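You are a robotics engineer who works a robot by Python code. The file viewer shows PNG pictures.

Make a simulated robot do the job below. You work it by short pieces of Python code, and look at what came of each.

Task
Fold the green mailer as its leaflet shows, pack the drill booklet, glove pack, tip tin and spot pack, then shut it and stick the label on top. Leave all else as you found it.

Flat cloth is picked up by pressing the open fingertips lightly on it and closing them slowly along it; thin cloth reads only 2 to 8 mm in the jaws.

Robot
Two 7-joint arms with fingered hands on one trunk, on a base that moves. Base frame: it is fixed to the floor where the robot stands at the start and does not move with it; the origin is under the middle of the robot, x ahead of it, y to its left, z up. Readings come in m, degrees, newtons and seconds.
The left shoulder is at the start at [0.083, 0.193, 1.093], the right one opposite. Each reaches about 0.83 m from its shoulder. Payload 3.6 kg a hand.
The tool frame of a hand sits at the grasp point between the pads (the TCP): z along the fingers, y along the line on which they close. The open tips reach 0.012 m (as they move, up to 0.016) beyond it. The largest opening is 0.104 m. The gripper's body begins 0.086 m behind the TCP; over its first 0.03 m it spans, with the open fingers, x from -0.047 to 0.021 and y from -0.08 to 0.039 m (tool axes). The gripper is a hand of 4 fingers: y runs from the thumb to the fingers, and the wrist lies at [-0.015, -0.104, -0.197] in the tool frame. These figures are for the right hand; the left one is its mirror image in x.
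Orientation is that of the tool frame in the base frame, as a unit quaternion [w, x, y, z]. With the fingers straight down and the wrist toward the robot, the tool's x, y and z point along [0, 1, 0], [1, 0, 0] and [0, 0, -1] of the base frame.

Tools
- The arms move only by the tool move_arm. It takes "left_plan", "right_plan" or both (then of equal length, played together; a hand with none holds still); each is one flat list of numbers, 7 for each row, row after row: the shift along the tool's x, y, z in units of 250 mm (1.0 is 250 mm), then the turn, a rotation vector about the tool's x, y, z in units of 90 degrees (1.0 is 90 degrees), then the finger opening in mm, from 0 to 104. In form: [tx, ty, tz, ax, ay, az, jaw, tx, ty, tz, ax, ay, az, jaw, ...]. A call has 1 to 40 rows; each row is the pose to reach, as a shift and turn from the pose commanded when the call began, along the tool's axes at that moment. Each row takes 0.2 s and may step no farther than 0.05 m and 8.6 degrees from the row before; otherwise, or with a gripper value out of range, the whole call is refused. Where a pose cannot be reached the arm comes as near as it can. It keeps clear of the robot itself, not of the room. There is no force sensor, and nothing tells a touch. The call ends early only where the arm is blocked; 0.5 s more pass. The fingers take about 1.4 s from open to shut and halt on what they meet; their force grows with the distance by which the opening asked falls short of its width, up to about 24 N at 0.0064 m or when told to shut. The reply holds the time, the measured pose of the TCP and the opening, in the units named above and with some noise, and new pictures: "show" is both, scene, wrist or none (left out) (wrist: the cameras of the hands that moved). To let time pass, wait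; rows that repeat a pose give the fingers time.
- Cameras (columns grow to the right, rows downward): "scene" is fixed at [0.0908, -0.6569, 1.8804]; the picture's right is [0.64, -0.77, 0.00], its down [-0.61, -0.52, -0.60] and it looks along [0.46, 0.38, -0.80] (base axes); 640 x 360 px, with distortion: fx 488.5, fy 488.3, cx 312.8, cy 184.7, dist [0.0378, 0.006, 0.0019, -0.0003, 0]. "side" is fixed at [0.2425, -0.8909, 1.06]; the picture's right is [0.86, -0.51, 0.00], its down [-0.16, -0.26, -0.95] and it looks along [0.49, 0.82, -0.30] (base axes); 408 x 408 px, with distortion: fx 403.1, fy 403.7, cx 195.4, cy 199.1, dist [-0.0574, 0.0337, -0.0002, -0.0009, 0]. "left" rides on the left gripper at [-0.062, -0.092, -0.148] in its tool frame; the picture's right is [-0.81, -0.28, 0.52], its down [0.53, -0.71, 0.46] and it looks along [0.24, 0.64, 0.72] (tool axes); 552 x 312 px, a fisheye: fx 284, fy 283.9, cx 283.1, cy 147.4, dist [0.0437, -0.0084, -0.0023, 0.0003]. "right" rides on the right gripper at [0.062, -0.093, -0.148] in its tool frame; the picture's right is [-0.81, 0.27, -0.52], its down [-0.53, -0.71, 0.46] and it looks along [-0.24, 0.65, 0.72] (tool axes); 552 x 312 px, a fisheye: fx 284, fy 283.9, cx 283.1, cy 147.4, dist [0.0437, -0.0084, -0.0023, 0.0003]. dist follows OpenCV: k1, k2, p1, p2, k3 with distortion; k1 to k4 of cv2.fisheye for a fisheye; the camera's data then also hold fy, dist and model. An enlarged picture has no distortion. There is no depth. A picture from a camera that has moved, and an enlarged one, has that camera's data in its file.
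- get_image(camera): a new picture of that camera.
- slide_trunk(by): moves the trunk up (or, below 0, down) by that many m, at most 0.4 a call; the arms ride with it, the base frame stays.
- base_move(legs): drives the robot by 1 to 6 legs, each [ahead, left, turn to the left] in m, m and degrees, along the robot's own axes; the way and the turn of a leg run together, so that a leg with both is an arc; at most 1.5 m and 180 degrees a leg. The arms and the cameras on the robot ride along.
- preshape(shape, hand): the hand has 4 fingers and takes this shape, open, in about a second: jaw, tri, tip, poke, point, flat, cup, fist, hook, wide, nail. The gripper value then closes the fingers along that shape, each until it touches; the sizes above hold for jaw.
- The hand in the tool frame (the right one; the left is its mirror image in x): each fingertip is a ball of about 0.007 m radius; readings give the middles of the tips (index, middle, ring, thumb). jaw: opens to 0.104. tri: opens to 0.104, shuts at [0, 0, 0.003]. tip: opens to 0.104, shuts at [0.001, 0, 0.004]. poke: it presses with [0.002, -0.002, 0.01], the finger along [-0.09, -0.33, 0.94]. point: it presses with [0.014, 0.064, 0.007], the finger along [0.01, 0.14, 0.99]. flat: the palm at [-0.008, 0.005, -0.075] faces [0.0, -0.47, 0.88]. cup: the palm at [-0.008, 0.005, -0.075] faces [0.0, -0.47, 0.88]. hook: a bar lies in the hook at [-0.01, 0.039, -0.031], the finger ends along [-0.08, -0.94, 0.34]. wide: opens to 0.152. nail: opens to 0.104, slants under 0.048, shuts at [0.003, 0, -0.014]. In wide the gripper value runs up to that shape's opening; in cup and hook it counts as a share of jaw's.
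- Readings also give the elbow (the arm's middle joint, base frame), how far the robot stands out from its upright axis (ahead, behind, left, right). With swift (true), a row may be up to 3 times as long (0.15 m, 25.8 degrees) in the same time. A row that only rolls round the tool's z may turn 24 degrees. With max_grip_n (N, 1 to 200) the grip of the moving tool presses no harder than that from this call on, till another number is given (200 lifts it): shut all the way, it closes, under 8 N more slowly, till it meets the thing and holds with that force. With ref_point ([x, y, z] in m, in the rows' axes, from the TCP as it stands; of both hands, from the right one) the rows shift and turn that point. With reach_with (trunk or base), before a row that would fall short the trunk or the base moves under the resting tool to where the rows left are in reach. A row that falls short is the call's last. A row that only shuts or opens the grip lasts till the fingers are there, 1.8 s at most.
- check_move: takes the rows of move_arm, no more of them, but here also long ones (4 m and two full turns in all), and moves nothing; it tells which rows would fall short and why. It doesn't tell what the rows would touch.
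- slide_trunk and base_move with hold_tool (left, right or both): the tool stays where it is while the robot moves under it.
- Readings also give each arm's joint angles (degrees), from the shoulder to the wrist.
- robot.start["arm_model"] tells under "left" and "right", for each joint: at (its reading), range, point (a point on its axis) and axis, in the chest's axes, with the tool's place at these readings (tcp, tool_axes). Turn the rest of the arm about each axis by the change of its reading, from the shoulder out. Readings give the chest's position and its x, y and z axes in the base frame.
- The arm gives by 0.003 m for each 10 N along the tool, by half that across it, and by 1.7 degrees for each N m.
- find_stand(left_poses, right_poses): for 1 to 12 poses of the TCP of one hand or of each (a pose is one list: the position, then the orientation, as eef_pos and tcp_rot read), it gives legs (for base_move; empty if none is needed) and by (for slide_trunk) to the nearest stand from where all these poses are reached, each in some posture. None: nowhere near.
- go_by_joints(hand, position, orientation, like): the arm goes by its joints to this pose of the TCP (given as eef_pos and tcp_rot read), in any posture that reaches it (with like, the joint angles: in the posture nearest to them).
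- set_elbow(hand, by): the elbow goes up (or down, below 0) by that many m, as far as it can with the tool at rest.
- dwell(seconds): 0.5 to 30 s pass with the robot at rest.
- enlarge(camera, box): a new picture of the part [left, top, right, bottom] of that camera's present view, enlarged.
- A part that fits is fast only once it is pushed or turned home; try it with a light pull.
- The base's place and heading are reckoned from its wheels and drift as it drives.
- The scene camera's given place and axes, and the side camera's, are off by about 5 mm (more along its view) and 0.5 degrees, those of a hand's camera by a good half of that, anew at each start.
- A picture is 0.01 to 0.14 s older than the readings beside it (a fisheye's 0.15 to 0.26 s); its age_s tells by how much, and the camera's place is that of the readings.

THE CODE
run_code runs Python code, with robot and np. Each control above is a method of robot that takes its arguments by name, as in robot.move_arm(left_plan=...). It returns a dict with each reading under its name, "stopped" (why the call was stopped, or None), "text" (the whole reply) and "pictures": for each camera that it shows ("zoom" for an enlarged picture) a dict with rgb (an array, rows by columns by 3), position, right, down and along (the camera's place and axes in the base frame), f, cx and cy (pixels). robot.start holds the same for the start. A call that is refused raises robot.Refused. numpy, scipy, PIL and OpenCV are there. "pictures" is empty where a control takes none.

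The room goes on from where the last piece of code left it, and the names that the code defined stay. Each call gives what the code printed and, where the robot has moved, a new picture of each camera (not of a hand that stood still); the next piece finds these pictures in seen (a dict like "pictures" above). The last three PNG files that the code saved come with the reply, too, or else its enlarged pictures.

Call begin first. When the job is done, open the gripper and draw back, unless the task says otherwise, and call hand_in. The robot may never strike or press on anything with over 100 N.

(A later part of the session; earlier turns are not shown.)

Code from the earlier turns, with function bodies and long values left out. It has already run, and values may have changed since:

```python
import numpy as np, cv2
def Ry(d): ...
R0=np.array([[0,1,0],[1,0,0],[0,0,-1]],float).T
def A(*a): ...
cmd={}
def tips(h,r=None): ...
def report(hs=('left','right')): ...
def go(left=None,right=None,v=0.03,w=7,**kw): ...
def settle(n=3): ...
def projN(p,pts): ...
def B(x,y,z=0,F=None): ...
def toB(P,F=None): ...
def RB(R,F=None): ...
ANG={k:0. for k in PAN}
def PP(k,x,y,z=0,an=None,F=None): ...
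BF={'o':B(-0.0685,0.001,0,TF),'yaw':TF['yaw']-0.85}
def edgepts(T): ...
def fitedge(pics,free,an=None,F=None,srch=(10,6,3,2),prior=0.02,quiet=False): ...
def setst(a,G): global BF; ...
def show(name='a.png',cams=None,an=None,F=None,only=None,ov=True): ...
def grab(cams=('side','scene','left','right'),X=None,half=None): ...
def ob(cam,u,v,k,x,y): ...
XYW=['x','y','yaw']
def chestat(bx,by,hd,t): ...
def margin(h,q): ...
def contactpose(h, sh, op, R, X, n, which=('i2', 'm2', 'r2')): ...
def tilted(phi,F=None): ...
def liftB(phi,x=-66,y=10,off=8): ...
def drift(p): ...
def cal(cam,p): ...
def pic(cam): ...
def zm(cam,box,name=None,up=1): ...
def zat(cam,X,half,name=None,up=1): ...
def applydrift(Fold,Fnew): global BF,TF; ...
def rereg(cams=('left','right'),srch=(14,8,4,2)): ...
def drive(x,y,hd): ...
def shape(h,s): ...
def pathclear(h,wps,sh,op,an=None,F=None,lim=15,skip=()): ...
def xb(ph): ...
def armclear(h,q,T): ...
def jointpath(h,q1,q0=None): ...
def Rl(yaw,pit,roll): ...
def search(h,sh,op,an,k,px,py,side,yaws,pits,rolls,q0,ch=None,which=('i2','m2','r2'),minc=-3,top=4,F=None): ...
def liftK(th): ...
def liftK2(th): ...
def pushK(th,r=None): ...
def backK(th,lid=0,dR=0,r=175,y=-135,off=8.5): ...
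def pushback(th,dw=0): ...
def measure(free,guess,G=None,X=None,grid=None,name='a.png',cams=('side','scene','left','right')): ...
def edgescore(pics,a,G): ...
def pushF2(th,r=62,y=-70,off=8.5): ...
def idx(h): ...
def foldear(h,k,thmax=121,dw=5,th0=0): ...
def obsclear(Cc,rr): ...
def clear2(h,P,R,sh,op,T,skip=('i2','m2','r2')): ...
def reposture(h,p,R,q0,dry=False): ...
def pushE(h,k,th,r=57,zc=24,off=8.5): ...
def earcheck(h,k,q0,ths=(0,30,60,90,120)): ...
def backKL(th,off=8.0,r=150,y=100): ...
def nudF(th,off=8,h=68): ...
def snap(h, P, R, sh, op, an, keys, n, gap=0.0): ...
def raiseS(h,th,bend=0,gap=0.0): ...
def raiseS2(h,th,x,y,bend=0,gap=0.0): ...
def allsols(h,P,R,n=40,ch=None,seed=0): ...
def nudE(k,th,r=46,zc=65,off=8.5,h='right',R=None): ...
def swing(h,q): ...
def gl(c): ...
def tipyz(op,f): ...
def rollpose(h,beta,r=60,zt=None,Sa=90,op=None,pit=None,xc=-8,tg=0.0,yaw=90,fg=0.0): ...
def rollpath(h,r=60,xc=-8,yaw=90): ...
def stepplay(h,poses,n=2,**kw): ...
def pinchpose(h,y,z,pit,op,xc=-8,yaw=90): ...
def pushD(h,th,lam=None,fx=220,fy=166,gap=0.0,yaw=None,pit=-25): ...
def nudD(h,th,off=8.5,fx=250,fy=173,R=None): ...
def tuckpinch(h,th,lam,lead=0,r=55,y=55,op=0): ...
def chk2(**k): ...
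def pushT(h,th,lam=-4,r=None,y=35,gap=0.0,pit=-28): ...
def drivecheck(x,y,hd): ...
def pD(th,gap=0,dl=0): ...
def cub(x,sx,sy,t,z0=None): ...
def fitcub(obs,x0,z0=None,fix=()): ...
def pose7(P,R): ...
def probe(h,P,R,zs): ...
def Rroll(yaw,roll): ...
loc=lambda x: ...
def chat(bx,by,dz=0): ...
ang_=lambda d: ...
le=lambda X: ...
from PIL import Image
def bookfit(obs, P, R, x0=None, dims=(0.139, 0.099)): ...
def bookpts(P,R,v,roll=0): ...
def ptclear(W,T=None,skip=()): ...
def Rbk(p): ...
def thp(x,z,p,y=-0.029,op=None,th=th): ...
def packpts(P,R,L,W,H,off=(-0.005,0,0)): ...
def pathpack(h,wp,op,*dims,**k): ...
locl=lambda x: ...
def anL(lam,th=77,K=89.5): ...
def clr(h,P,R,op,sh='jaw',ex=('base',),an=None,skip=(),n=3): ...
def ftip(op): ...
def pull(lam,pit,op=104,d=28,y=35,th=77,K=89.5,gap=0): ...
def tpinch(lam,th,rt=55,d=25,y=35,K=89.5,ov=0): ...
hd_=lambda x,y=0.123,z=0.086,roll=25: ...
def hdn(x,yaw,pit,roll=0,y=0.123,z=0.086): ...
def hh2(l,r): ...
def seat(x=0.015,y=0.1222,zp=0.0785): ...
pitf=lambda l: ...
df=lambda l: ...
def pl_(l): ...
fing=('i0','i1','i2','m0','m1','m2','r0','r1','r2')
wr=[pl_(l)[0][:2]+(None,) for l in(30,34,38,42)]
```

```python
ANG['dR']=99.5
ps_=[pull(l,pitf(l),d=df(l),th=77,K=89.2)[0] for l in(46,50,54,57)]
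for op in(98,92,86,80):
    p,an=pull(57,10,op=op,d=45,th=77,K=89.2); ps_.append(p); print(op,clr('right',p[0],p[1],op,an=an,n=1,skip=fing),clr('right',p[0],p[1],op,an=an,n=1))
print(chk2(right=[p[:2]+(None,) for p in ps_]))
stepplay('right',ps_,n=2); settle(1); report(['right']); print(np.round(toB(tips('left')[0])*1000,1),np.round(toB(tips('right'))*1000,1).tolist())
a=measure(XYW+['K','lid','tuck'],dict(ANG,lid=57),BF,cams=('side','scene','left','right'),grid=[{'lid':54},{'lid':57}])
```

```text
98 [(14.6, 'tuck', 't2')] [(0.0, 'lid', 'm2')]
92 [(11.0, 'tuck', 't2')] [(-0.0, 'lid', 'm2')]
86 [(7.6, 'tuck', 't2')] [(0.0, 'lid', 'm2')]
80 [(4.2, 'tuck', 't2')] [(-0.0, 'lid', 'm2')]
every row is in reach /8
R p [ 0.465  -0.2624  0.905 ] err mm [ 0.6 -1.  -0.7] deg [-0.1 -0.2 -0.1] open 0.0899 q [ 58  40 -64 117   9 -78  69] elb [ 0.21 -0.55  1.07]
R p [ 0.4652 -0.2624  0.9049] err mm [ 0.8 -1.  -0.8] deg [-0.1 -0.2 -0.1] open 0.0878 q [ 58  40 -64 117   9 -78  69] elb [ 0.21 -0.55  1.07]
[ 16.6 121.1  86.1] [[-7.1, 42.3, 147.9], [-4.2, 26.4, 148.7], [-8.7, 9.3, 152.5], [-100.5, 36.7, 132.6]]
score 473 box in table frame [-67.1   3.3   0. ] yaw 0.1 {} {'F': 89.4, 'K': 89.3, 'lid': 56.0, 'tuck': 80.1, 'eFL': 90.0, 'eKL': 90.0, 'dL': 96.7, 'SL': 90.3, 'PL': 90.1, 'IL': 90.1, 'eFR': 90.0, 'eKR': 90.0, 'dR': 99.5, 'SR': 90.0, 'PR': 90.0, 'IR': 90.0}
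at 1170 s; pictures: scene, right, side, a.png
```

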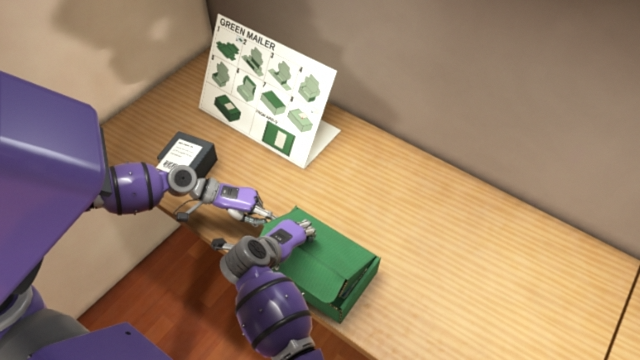

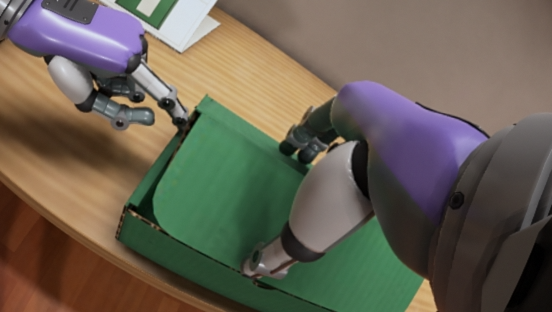

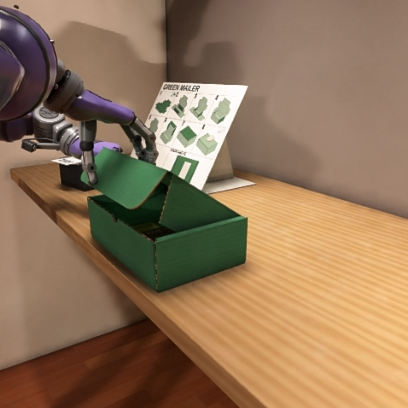

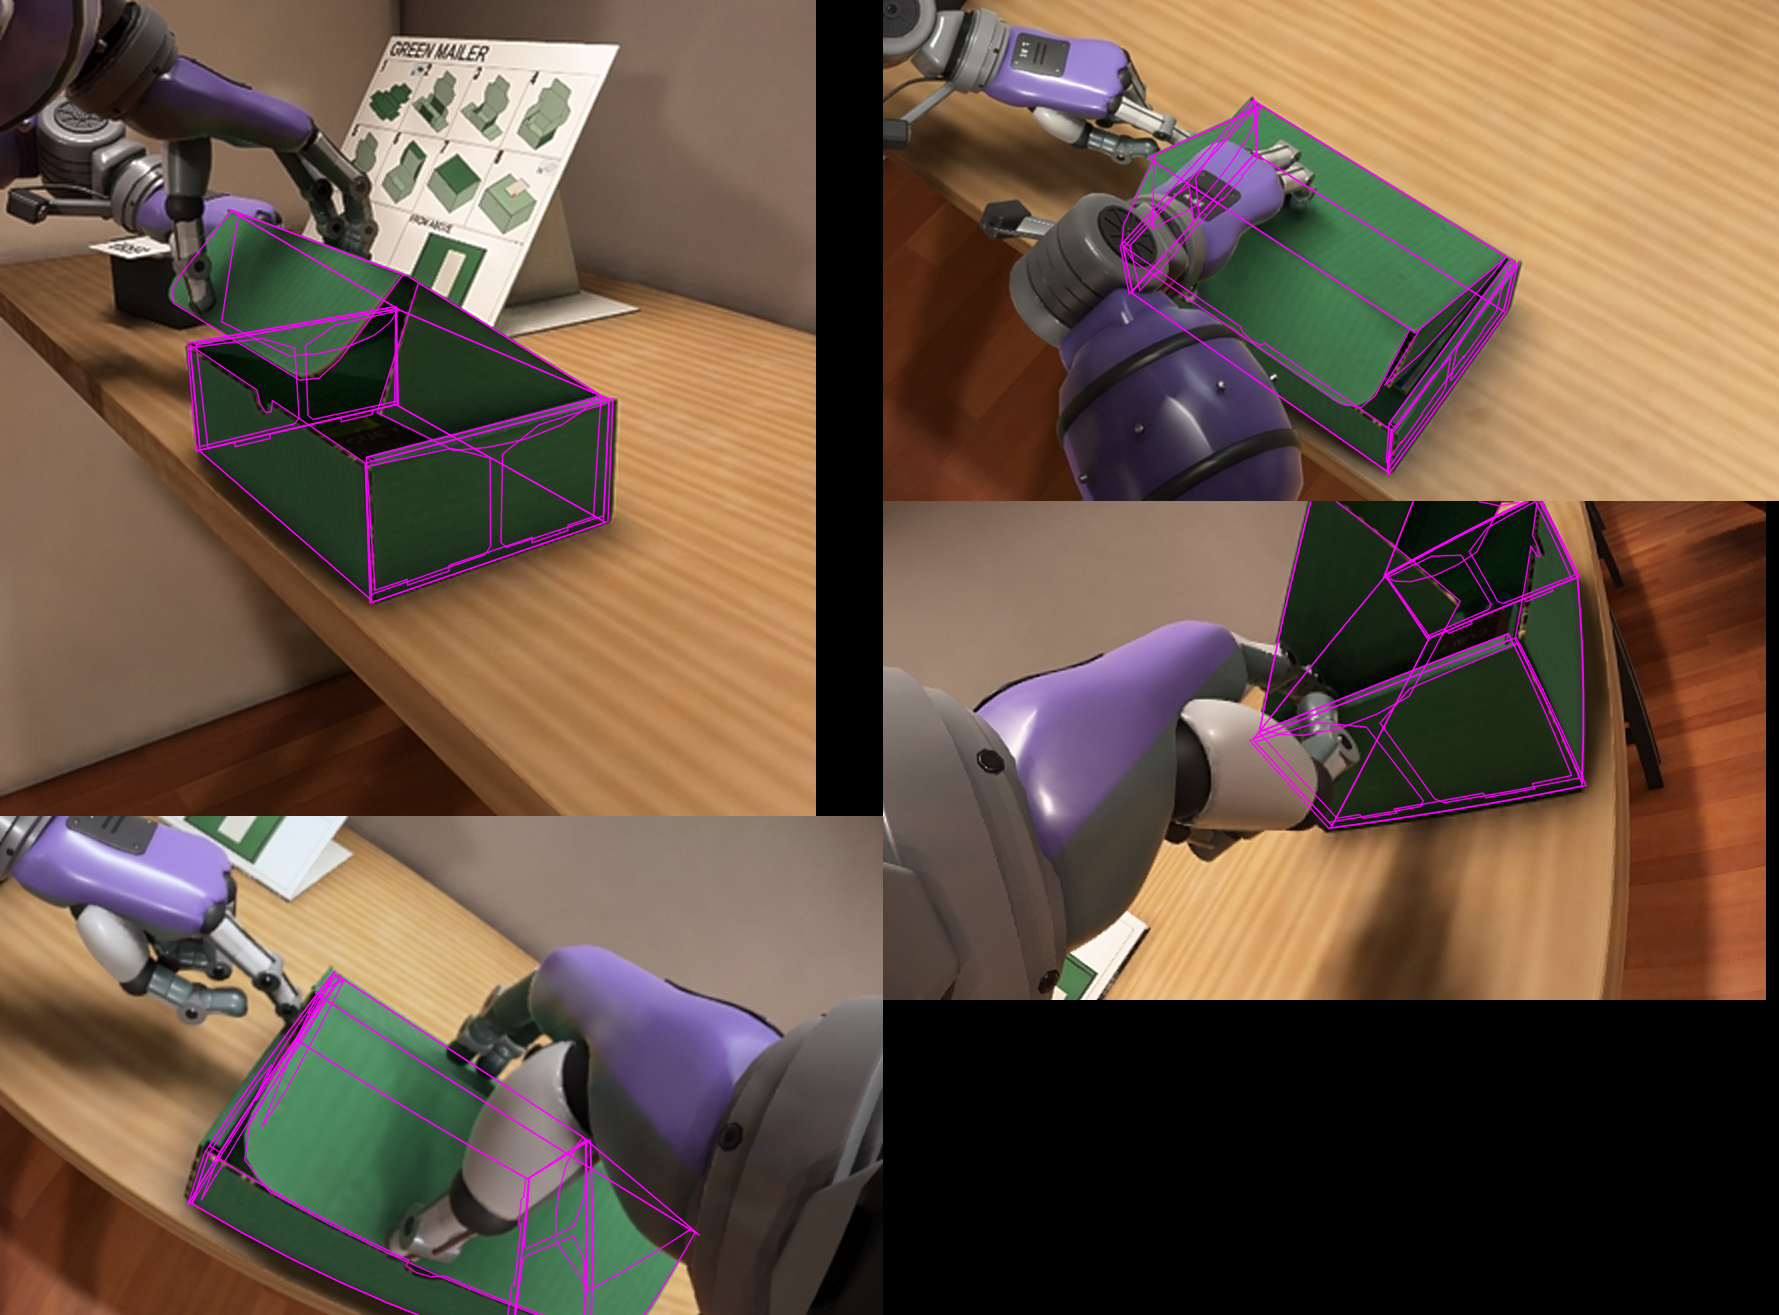

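```python
def tp2(lam,th,op,rt=56,y=35,K=89.3,rad=10,dx=0):
    an=anL(lam,th,K); a=toB(PP('tuck',318.5+rt,y,-rad,an))+A(dx/1000,0,0); b0=toB(PP('lid',318.5,y,-8,an)); u=toB(PP('lid',317.5,y,-8,an))-b0; u/=np.linalg.norm(u)
    L=(op+15)/1000; w=b0-a; d=-(w@u)+np.sqrt((w@u)**2-w@w+L*L); b=b0+d*u; v=b-a; pit=np.degrees(np.arctan2(v[2],v[0])); R=RB(Ry(-pit)@R0)
    return (B(*((a+b)/2))-R@A(0,0,0.003),R,op),an,pit,d*1000
seq=[(57,85,74),(57.5,91,70),(58,97,66),(59,102,62)]
for s_ in seq:
    p,an,pit,d=tp2(*s_); print(s_,'pit %.1f d %.1f'%(pit,d),np.round(toB(p[0])*1000),clr('right',p[0],p[1],p[2],an=an,skip=('i2','m2','r2','t2'),n=2))
ps_=[tp2(*s_)[0] for s_ in seq]; print(chk2(right=[p[:2]+(None,) for p in ps_]))
stepplay('right',ps_,n=3); settle(1); print(np.round(toB(tips('left')[0])*1000,1),np.round(toB(tips('right'))*1000,1).tolist())
print('thumb aim',np.round(toB(PP('tuck',318.5+56,35,-10,anL(59,102,89.3)))*1000,1))
a=measure(XYW+['K','lid','tuck'],dict(ANG,lid=59,tuck=100),BF,cams=('side','scene','left','right'),grid=[{'lid':l,'tuck':t_,'K':k} for l,t_,k in[(59,100,89),(59,94,89),(63,96,85),(66,92,82)]])
tip_=lambda:np.round(toB(PP('tuck',318.5+72,0,0))*1000,1); print('tuck tip',tip_())
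```

```text
(57, 85, 74) pit 12.0 d 48.1 [-52.  35. 141.] [(11.3, 'lid', 'i1'), (14.9, 'tuck', 't1')]
(57.5, 91, 70) pit 16.5 d 46.7 [-51.  35. 138.] [(10.9, 'lid', 'i1'), (14.9, 'tuck', 't1')]
(58, 97, 66) pit 21.1 d 45.5 [-50.  35. 135.] [(10.4, 'lid', 'i1'), (14.9, 'tuck', 't1')]
(59, 102, 62) pit 26.4 d 43.4 [-50.  35. 132.] [(10.0, 'lid', 'i1'), (15.3, 'tuck', 't1')]
every row is in reach /4
R p [ 0.4727 -0.2641  0.8935] err mm [ 0.3 -0.6  0.6] deg [ 0.  -0.2  0.1] open 0.0596 q [ 50  41 -68 116 -18 -69  80] elb [ 0.18 -0.56  1.04]
[ 15.8 121.9  85.4] [[-14.4, 39.9, 145.1], [-12.5, 23.6, 145.3], [-15.5, 7.1, 148.9], [-81.5, 34.1, 113.3]]
thumb aim [-82.9  35.  112.1]
score 501 box in table frame [-66.9   3.5   0. ] yaw 0.3 {} {'F': 89.4, 'K': 89.4, 'lid': 58.8, 'tuck': 100.2, 'eFL': 90.0, 'eKL': 90.0, 'dL': 96.7, 'SL': 90.3, 'PL': 90.1, 'IL': 90.1, 'eFR': 90.0, 'eKR': 90.0, 'dR': 99.5, 'SR': 90.0, 'PR': 90.0, 'IR': 90.0}
tuck tip [-80.8  -0.   96.6]
at 1174 s; pictures: scene, right, left, side, a.png
```

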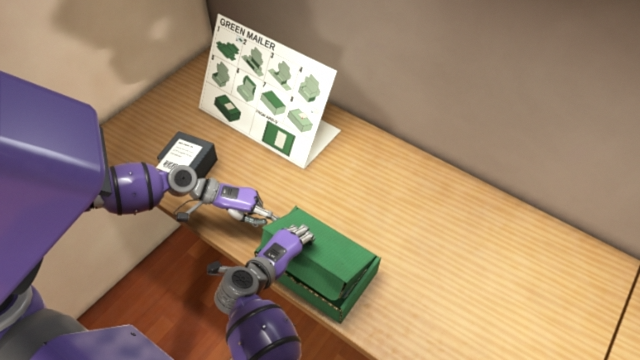

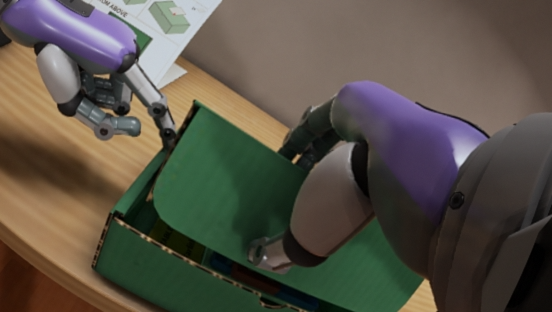

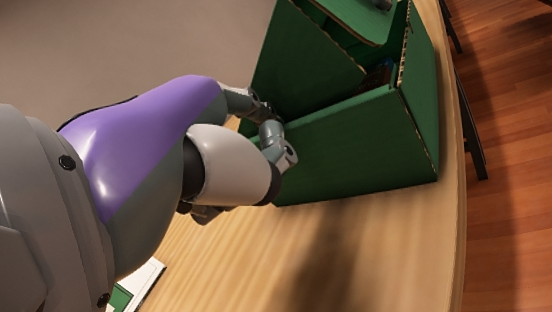

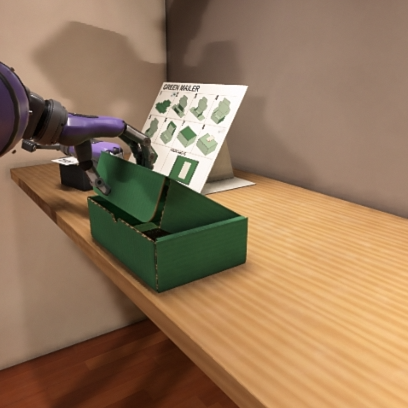

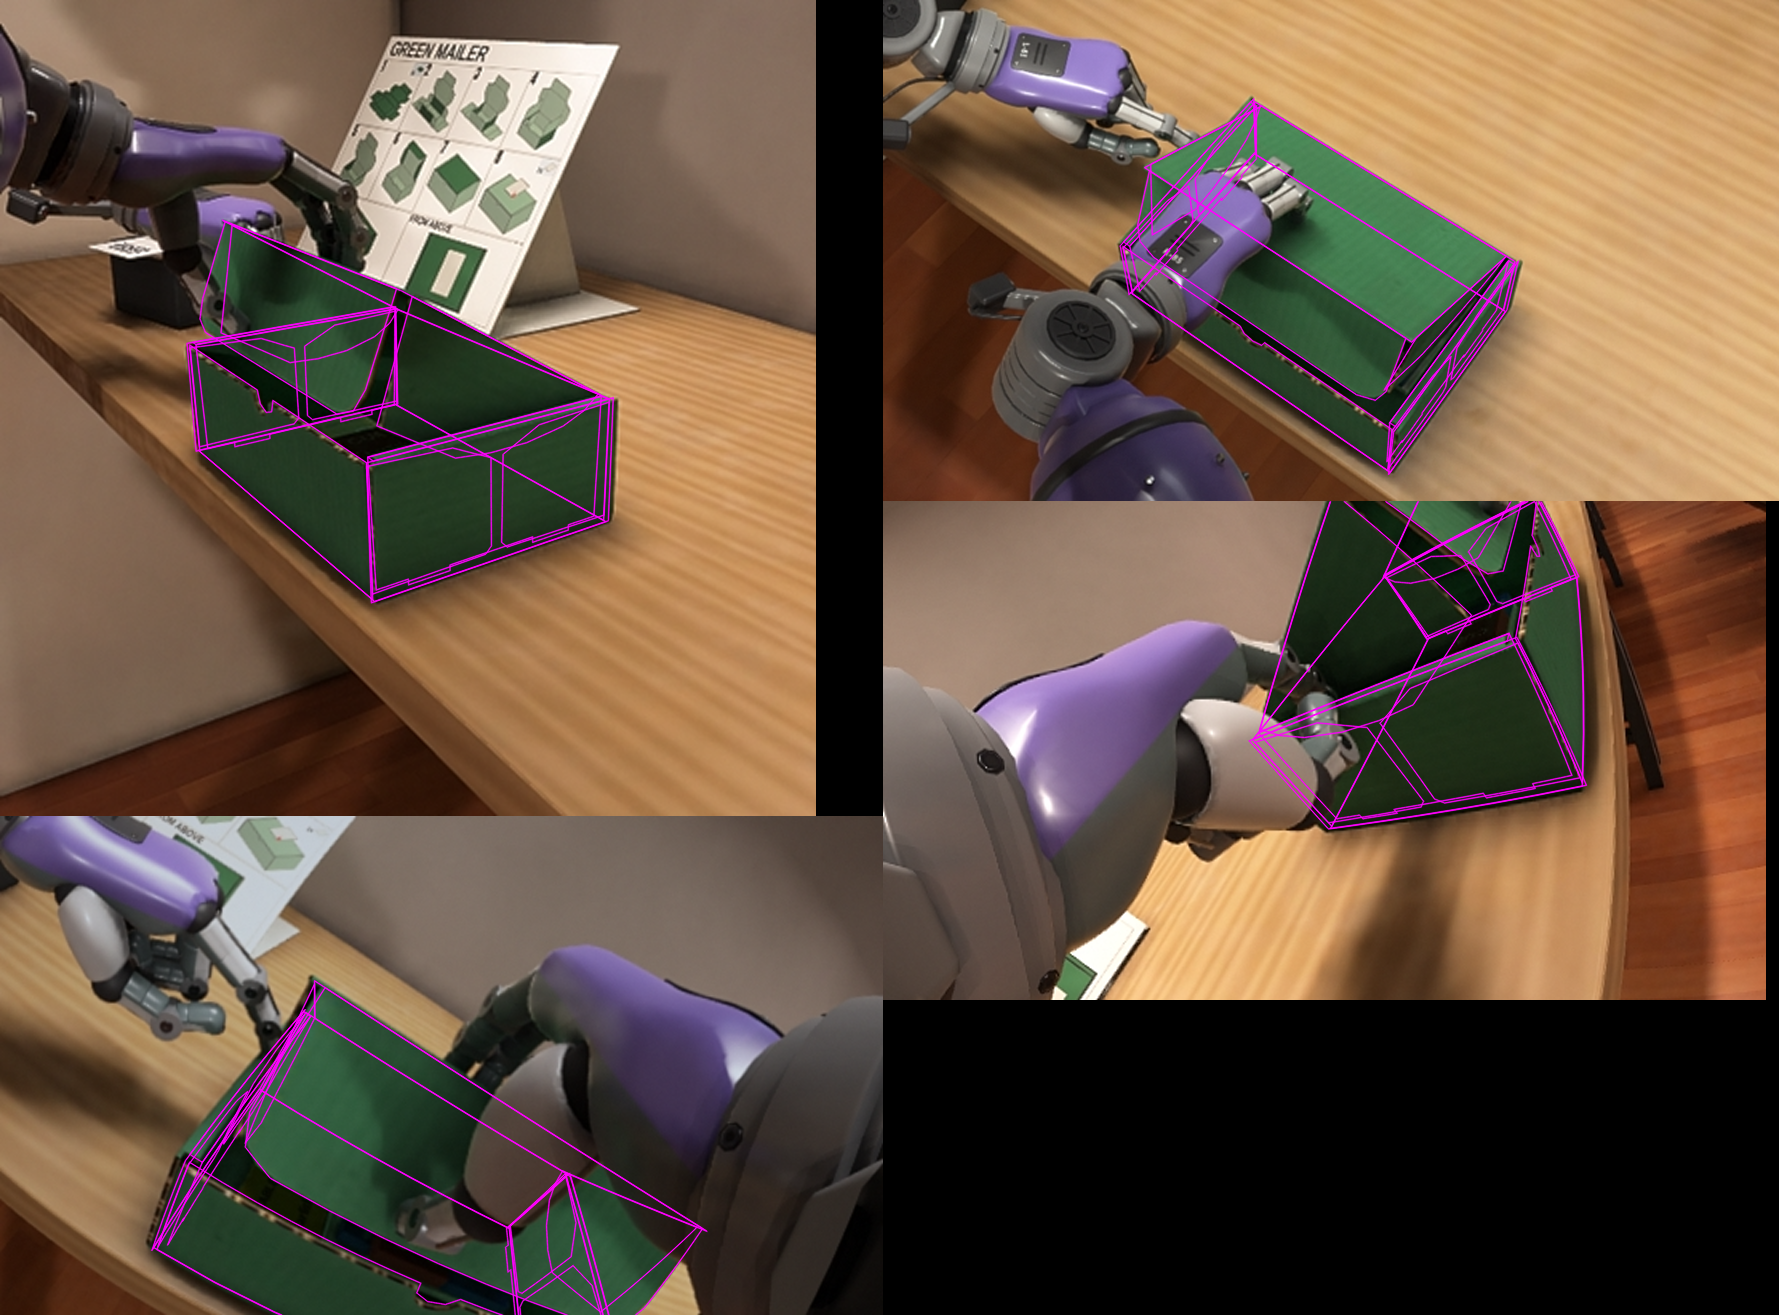

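```python
seq=[(61,104.5,62),(63,107,62)]
for s_ in seq:
    p,an,pit,d=tp2(*s_); print(s_,'pit %.1f d %.1f'%(pit,d),np.round(toB(p[0])*1000),clr('right',p[0],p[1],p[2],an=an,ex=('base','lid','tuck'),n=2))
ps_=[tp2(*s_)[0][:2]+(None,) for s_ in seq]
go(right=ps_,v=0.005,w=2); settle(1); print(np.round(toB(tips('left')[0])*1000,1),np.round(toB(tips('right'))*1000,1).tolist())
a=measure(XYW+['K','lid','tuck'],dict(ANG,lid=63,tuck=105),BF,cams=('side','scene','left','right')); print('tuck tip',tip_())
pl=zm('left',[330,0,440,100],'l.png',1)
```

```text
(61, 104.5, 62) pit 28.2 d 46.1 [-49.  35. 126.] [(18.0, 'F', 't2'), (65.7, 'dL', 'i2')]
(63, 107, 62) pit 29.9 d 48.9 [-48.  35. 120.] [(11.5, 'F', 't2'), (65.7, 'dL', 'i2')]
R p [ 0.4749 -0.2649  0.8827] err mm [ 0.9 -1.5  1.2] deg [-0.2  0.3 -0.2] open 0.0614 q [ 48  41 -68 114 -24 -67  83] elb [ 0.18 -0.56  1.04]
[ 16.5 121.9  85.1] [[-14.0, 39.2, 137.1], [-11.3, 22.6, 136.5], [-14.5, 6.1, 139.8], [-79.6, 33.5, 100.3]]
score 493 box in table frame [-67.    2.7   0. ] yaw 0.3 {} {'F': 89.4, 'K': 89.3, 'lid': 63.2, 'tuck': 96.7, 'eFL': 90.0, 'eKL': 90.0, 'dL': 96.7, 'SL': 90.3, 'PL': 90.1, 'IL': 90.1, 'eFR': 90.0, 'eKR': 90.0, 'dR': 99.5, 'SR': 90.0, 'PR': 90.0, 'IR': 90.0}
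tuck tip [-85.6   0.   86. ]
at 1176 s; pictures: scene, right, side, a.png, l.png
```

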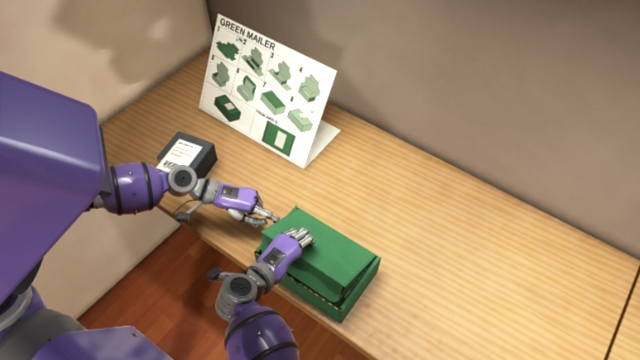

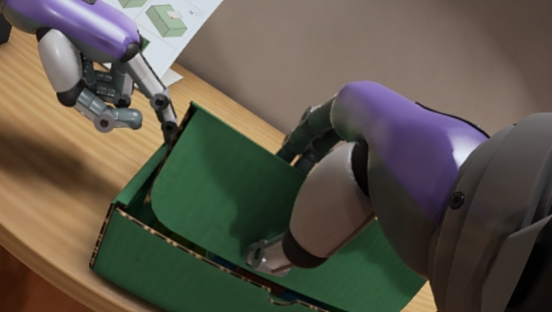

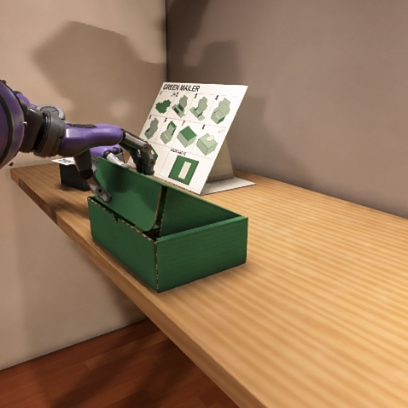

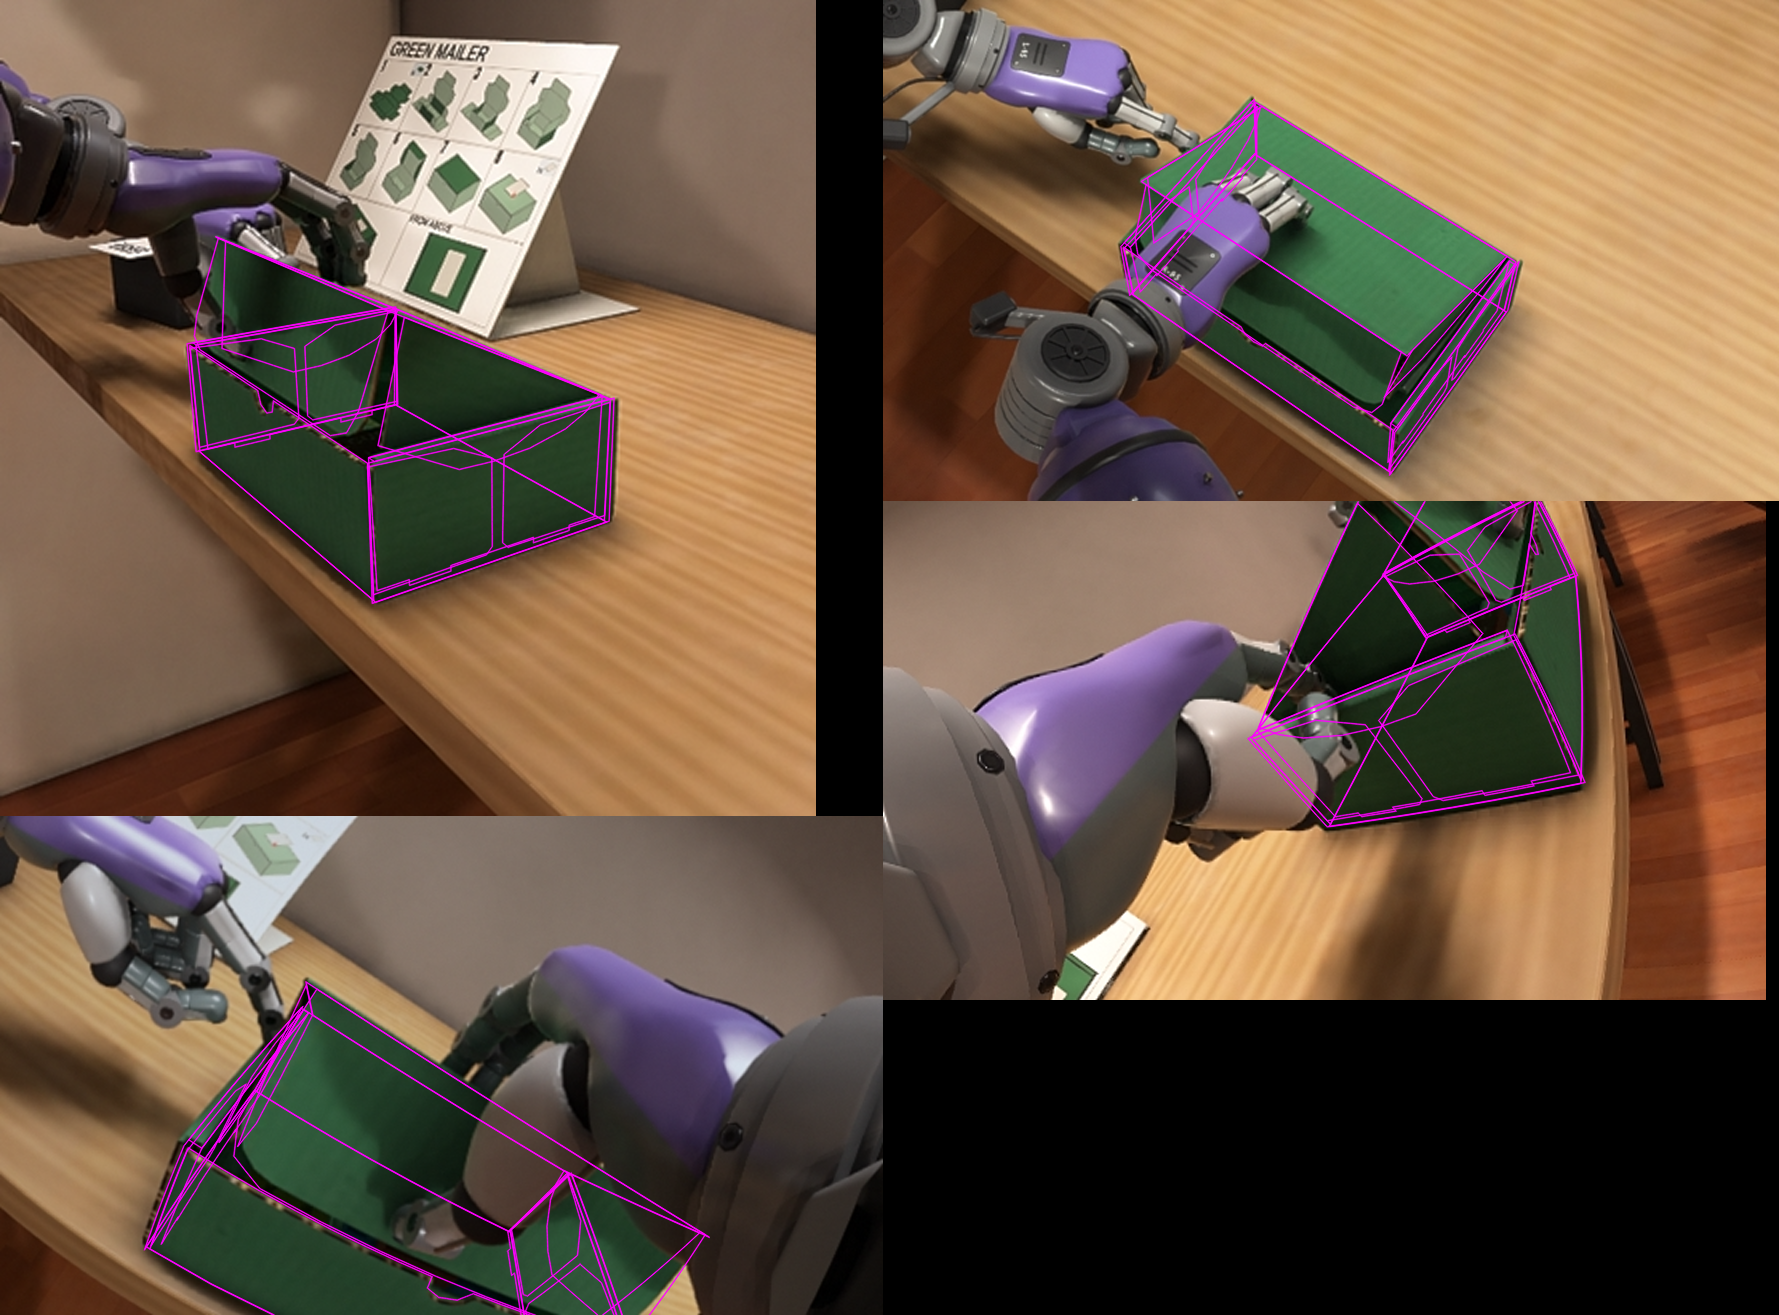

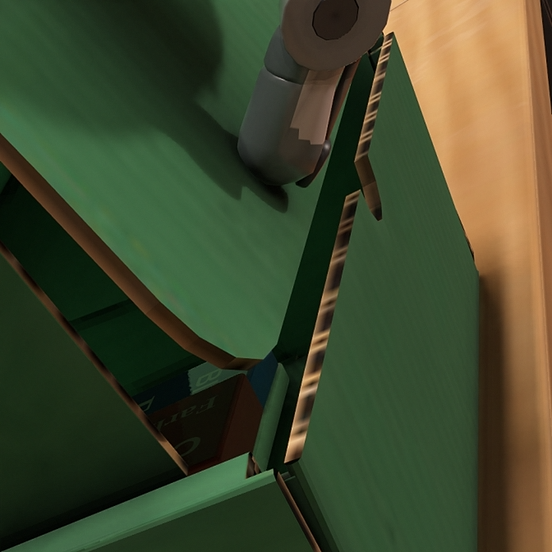

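```python
pl=zm('left',[330,0,440,100],None,1); pr_=zm('right',[130,190,300,312],None,1); ps=zm('side',[100,170,200,270],None,1)
ims=[]
for p in(pl,pr_,ps):
    im=cv2.resize(p['rgb'],(700,700),interpolation=cv2.INTER_CUBIC); k=700/p['rgb'].shape[1]; im=np.clip(im*1.5,0,255).astype(np.uint8)
    for th_,col in[(100,(255,0,0)),(104,(255,255,0)),(108,(0,255,255))]:
        X=np.array([PP('tuck',390.5,y,-0.9,anL(62.6,th_,89.3)) for y in np.linspace(-85,85,18)]); uv=(projN(p,X)+0.5)*k-0.5
        for u in uv: cv2.circle(im,tuple(np.round(u).astype(int).tolist()),2,col,-1)
    X=np.array([B(-0.0805,y,0.079) for y in np.linspace(-0.115,0.115,24)]); uv=(projN(p,X)+0.5)*k-0.5
    for u in uv: cv2.circle(im,tuple(np.round(u).astype(int).tolist()),2,(255,0,255),-1)
    ims.append(im)
Image.fromarray(np.hstack(ims)).save('o.png')
for th_ in(100,104,108): print(th_,np.round(toB(PP('tuck',390.5,0,-0.9,anL(62.6,th_,89.3)))*1000,1))
```

```text
100 [-82.5  -0.   84.7]
104 [-77.7  -0.   83.3]
108 [-72.8  -0.   82.2]
at 1176 s; pictures: none, as the robot has not moved
```

View o.png

```text
The path o.png is not an absolute path, it should start with `/`. Maybe you meant /o.png?
```

```python
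import os; print(os.getcwd()); Image.fromarray(np.hstack(ims)).save('o2.png')
```

```text
/workdir/runs/start0
at 1176 s; pictures: none, as the robot has not moved
```

View /workdir/runs/start0/o2.png

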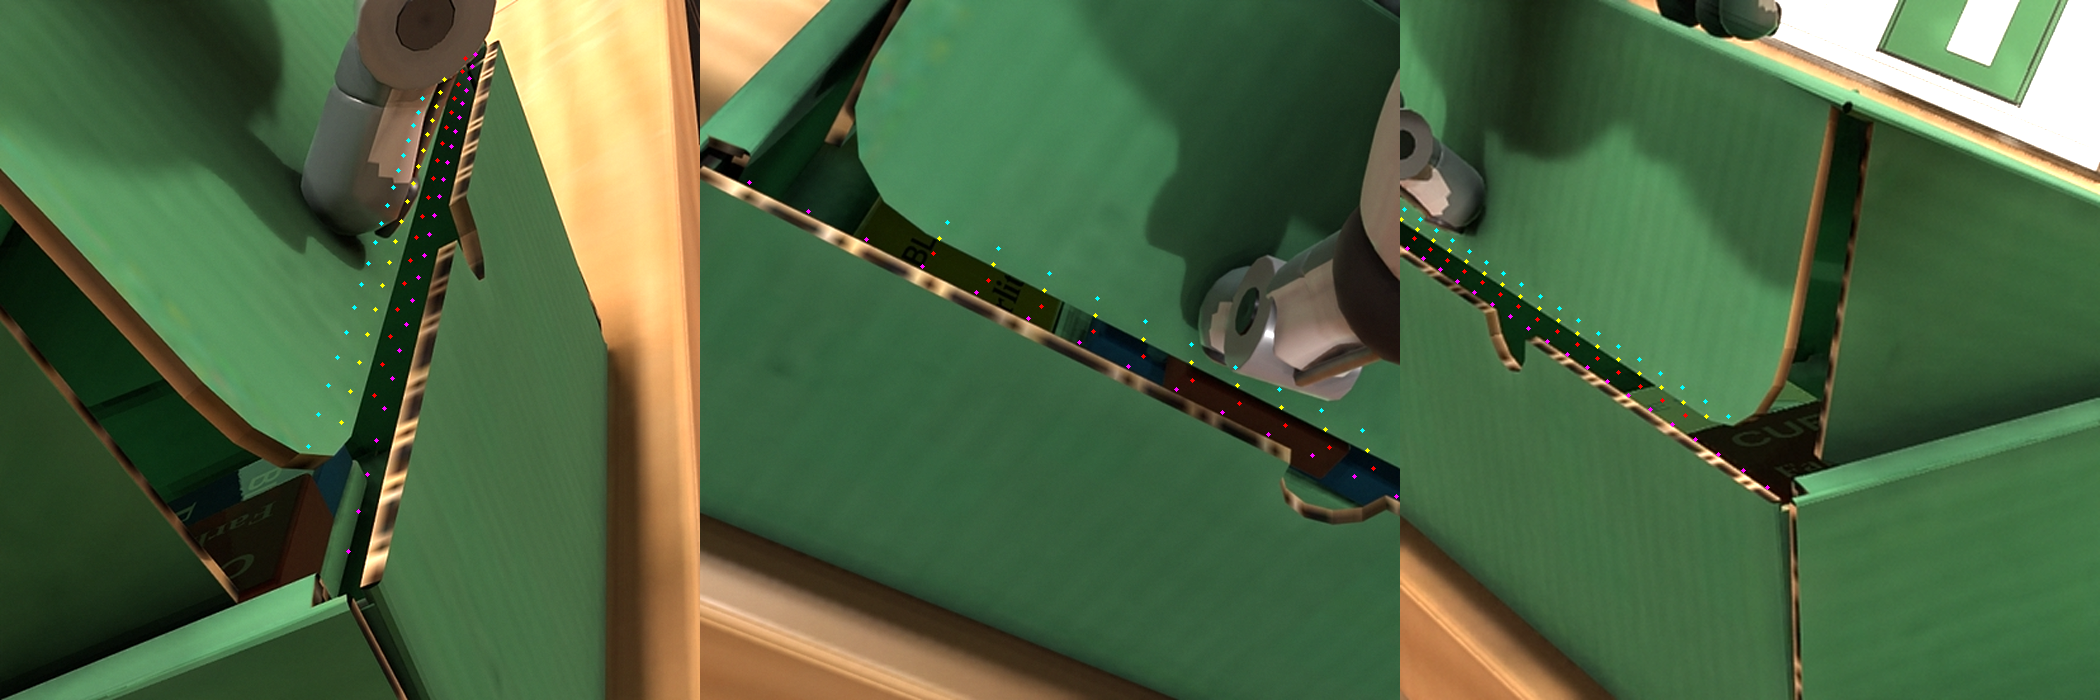

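```python
ANG.update(lid=63.3,tuck=104,K=89.3)
seq=[dict(lam=63.5,th=108,op=62,rt=56),dict(lam=65.5,th=108,op=62,rt=55),dict(lam=67.5,th=107,op=62,rt=50.5),dict(lam=69.5,th=105.5,op=62,rt=45.5)]
for s_ in seq:
    p,an,pit,d=tp2(**s_); print(s_,'pit %.1f d %.1f'%(pit,d),np.round(toB(p[0])*1000),clr('right',p[0],p[1],p[2],an=an,ex=('base','lid','tuck'),n=1),clr('right',p[0],p[1],p[2],an=an,skip=('i2','m2','r2','t2'),n=2))
ps_=[tp2(**s_)[0][:2]+(None,) for s_ in seq]
go(right=ps_,v=0.004,w=2); settle(1); print(np.round(toB(tips('left')[0])*1000,1),np.round(toB(tips('right'))*1000,1).tolist())
pl=zm('left',[330,0,440,100],'l.png',1); ps=zm('side',[80,160,260,300],'s.png',2)
```

```text
{'lam': 63.5, 'th': 108, 'op': 62, 'rt': 56} pit 30.2 d 50.1 [-48.  35. 119.] [(9.8, 'F', 't2')] [(10.1, 'lid', 'i1'), (13.3, 'tuck', 't1')]
{'lam': 65.5, 'th': 108, 'op': 62, 'rt': 55} pit 30.9 d 51.2 [-48.  35. 115.] [(5.2, 'F', 't2')] [(10.4, 'lid', 'i1'), (12.9, 'tuck', 't1')]
{'lam': 67.5, 'th': 107, 'op': 62, 'rt': 50.5} pit 27.8 d 54.4 [-48.  35. 112.] [(4.2, 'F', 't2')] [(11.4, 'lid', 'i1'), (11.5, 'tuck', 't1')]
{'lam': 69.5, 'th': 105.5, 'op': 62, 'rt': 45.5} pit 24.6 d 56.9 [-48.  35. 110.] [(3.8, 'F', 't2')] [(10.3, 'tuck', 't1'), (12.4, 'lid', 'i1')]
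R p [ 0.4743 -0.2644  0.8726] err mm [ 0.2 -0.2  1.8] deg [ 0.2 -0.6 -0.2] open 0.0624 q [ 49  40 -68 113 -18 -67  80] elb [ 0.18 -0.56  1.04]
[ 15.  122.   85.6] [[-13.3, 40.4, 124.2], [-12.5, 24.0, 124.7], [-13.6, 7.3, 126.9], [-83.2, 34.3, 91.0]]
at 1178 s; pictures: scene, right, side, l.png, s.png
```

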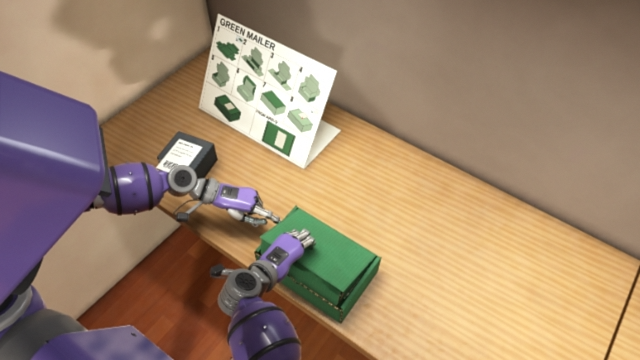

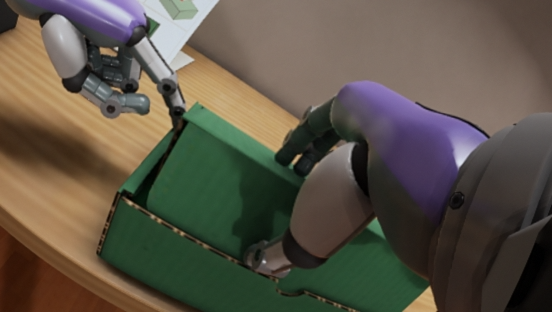

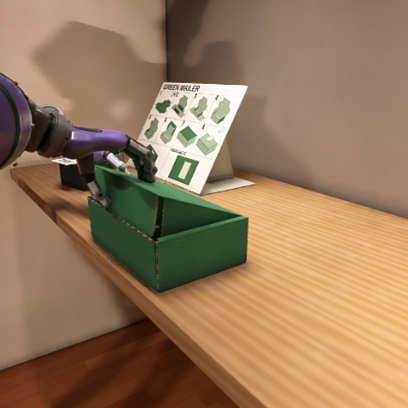

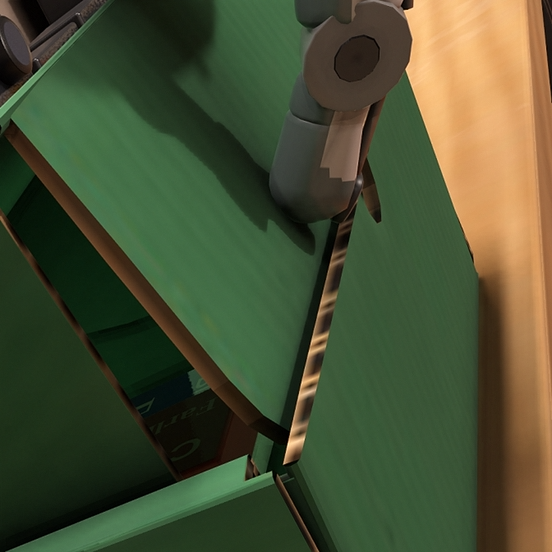

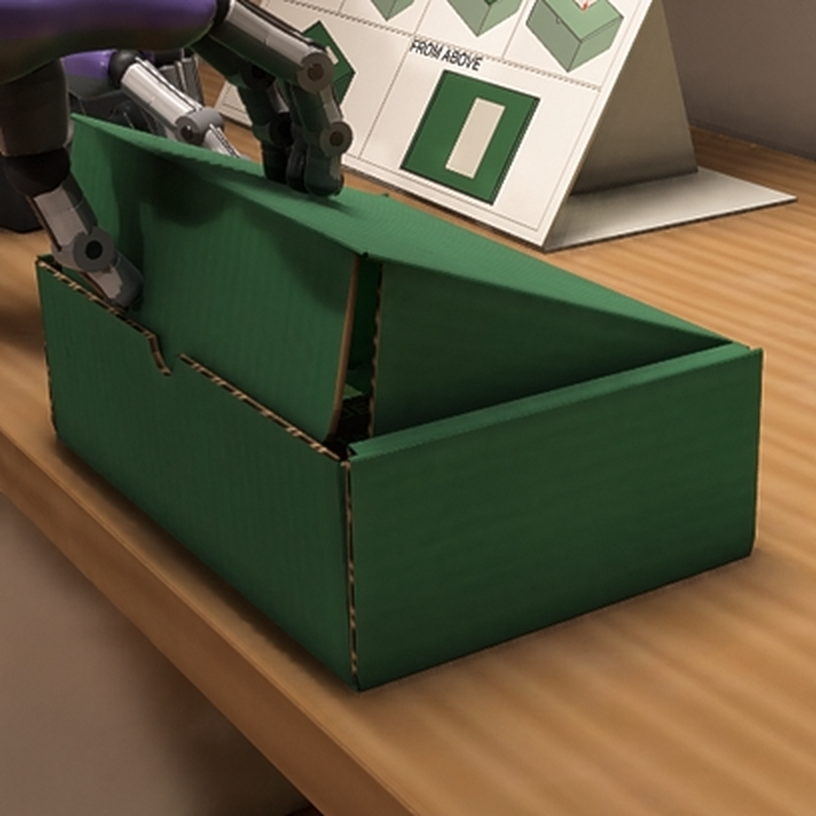

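```python
ps_=[pull(l,pit,op=op,d=d,th=104,K=89.3,y=32.5)[0] for l,pit,op,d in[(70.2,23,67,56),(71,21,73,53),(72,19,80,50),(73,17,88,46)]]
for p,l in zip(ps_,(70.2,71,72,73)): print(np.round(toB(p[0])*1000,1),clr('right',p[0],p[1],p[2],an=anL(l,103),skip=('i2','m2','r2'),n=2))
print(np.round(toB(cmd['right'][0])*1000,1))
stepplay('right',ps_,n=3); settle(1); print(np.round(toB(tips('left')[0])*1000,1),np.round(toB(tips('right'))*1000,1).tolist())
a=measure(XYW+['K','lid','F'],dict(ANG,lid=73,tuck=101),BF,cams=('side','scene','left','right'),grid=[{'F':f,'tuck':101-(89.4-f)} for f in(89.4,86,83)])
pl=zm('left',[330,0,460,130],'l.png',1)
```

```text
[-39.   35.  147.6] [(-2.3, 'tuck', 't2'), (-0.8, 'lid', 't2')]
[-59.1  35.  110.1] [(13.5, 'F', 't2'), (13.5, 'lid', 'i1')]
[-66.3  35.  109.7] [(13.5, 'lid', 'i1'), (23.3, 'F', 't2')]
[-75.1  35.  109.4] [(13.6, 'lid', 'i1'), (30.5, 'tuck', 'i1')]
[-48.1  35.  109.8]
R p [ 0.4497 -0.2669  0.8692] err mm [ 2.5 -0.5 -1.2] deg [-0.1 -0.4  0.1] open 0.088 q [ 51  42 -68 117  -7 -71  76] elb [ 0.19 -0.56  1.05]
[ 15.1 122.2  85.7] [[-24.2, 40.3, 120.3], [-24.1, 22.9, 121.1], [-25.1, 6.2, 123.4], [-122.7, 32.9, 91.7]]
score 387 box in table frame [-66.4   2.9   0. ] yaw 0.3 {} {'F': 89.3, 'K': 89.2, 'lid': 72.8, 'tuck': 101.0, 'eFL': 90.0, 'eKL': 90.0, 'dL': 96.7, 'SL': 90.3, 'PL': 90.1, 'IL': 90.1, 'eFR': 90.0, 'eKR': 90.0, 'dR': 99.5, 'SR': 90.0, 'PR': 90.0, 'IR': 90.0}
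at 1181 s; pictures: scene, right, left, side, a.png, l.png
```

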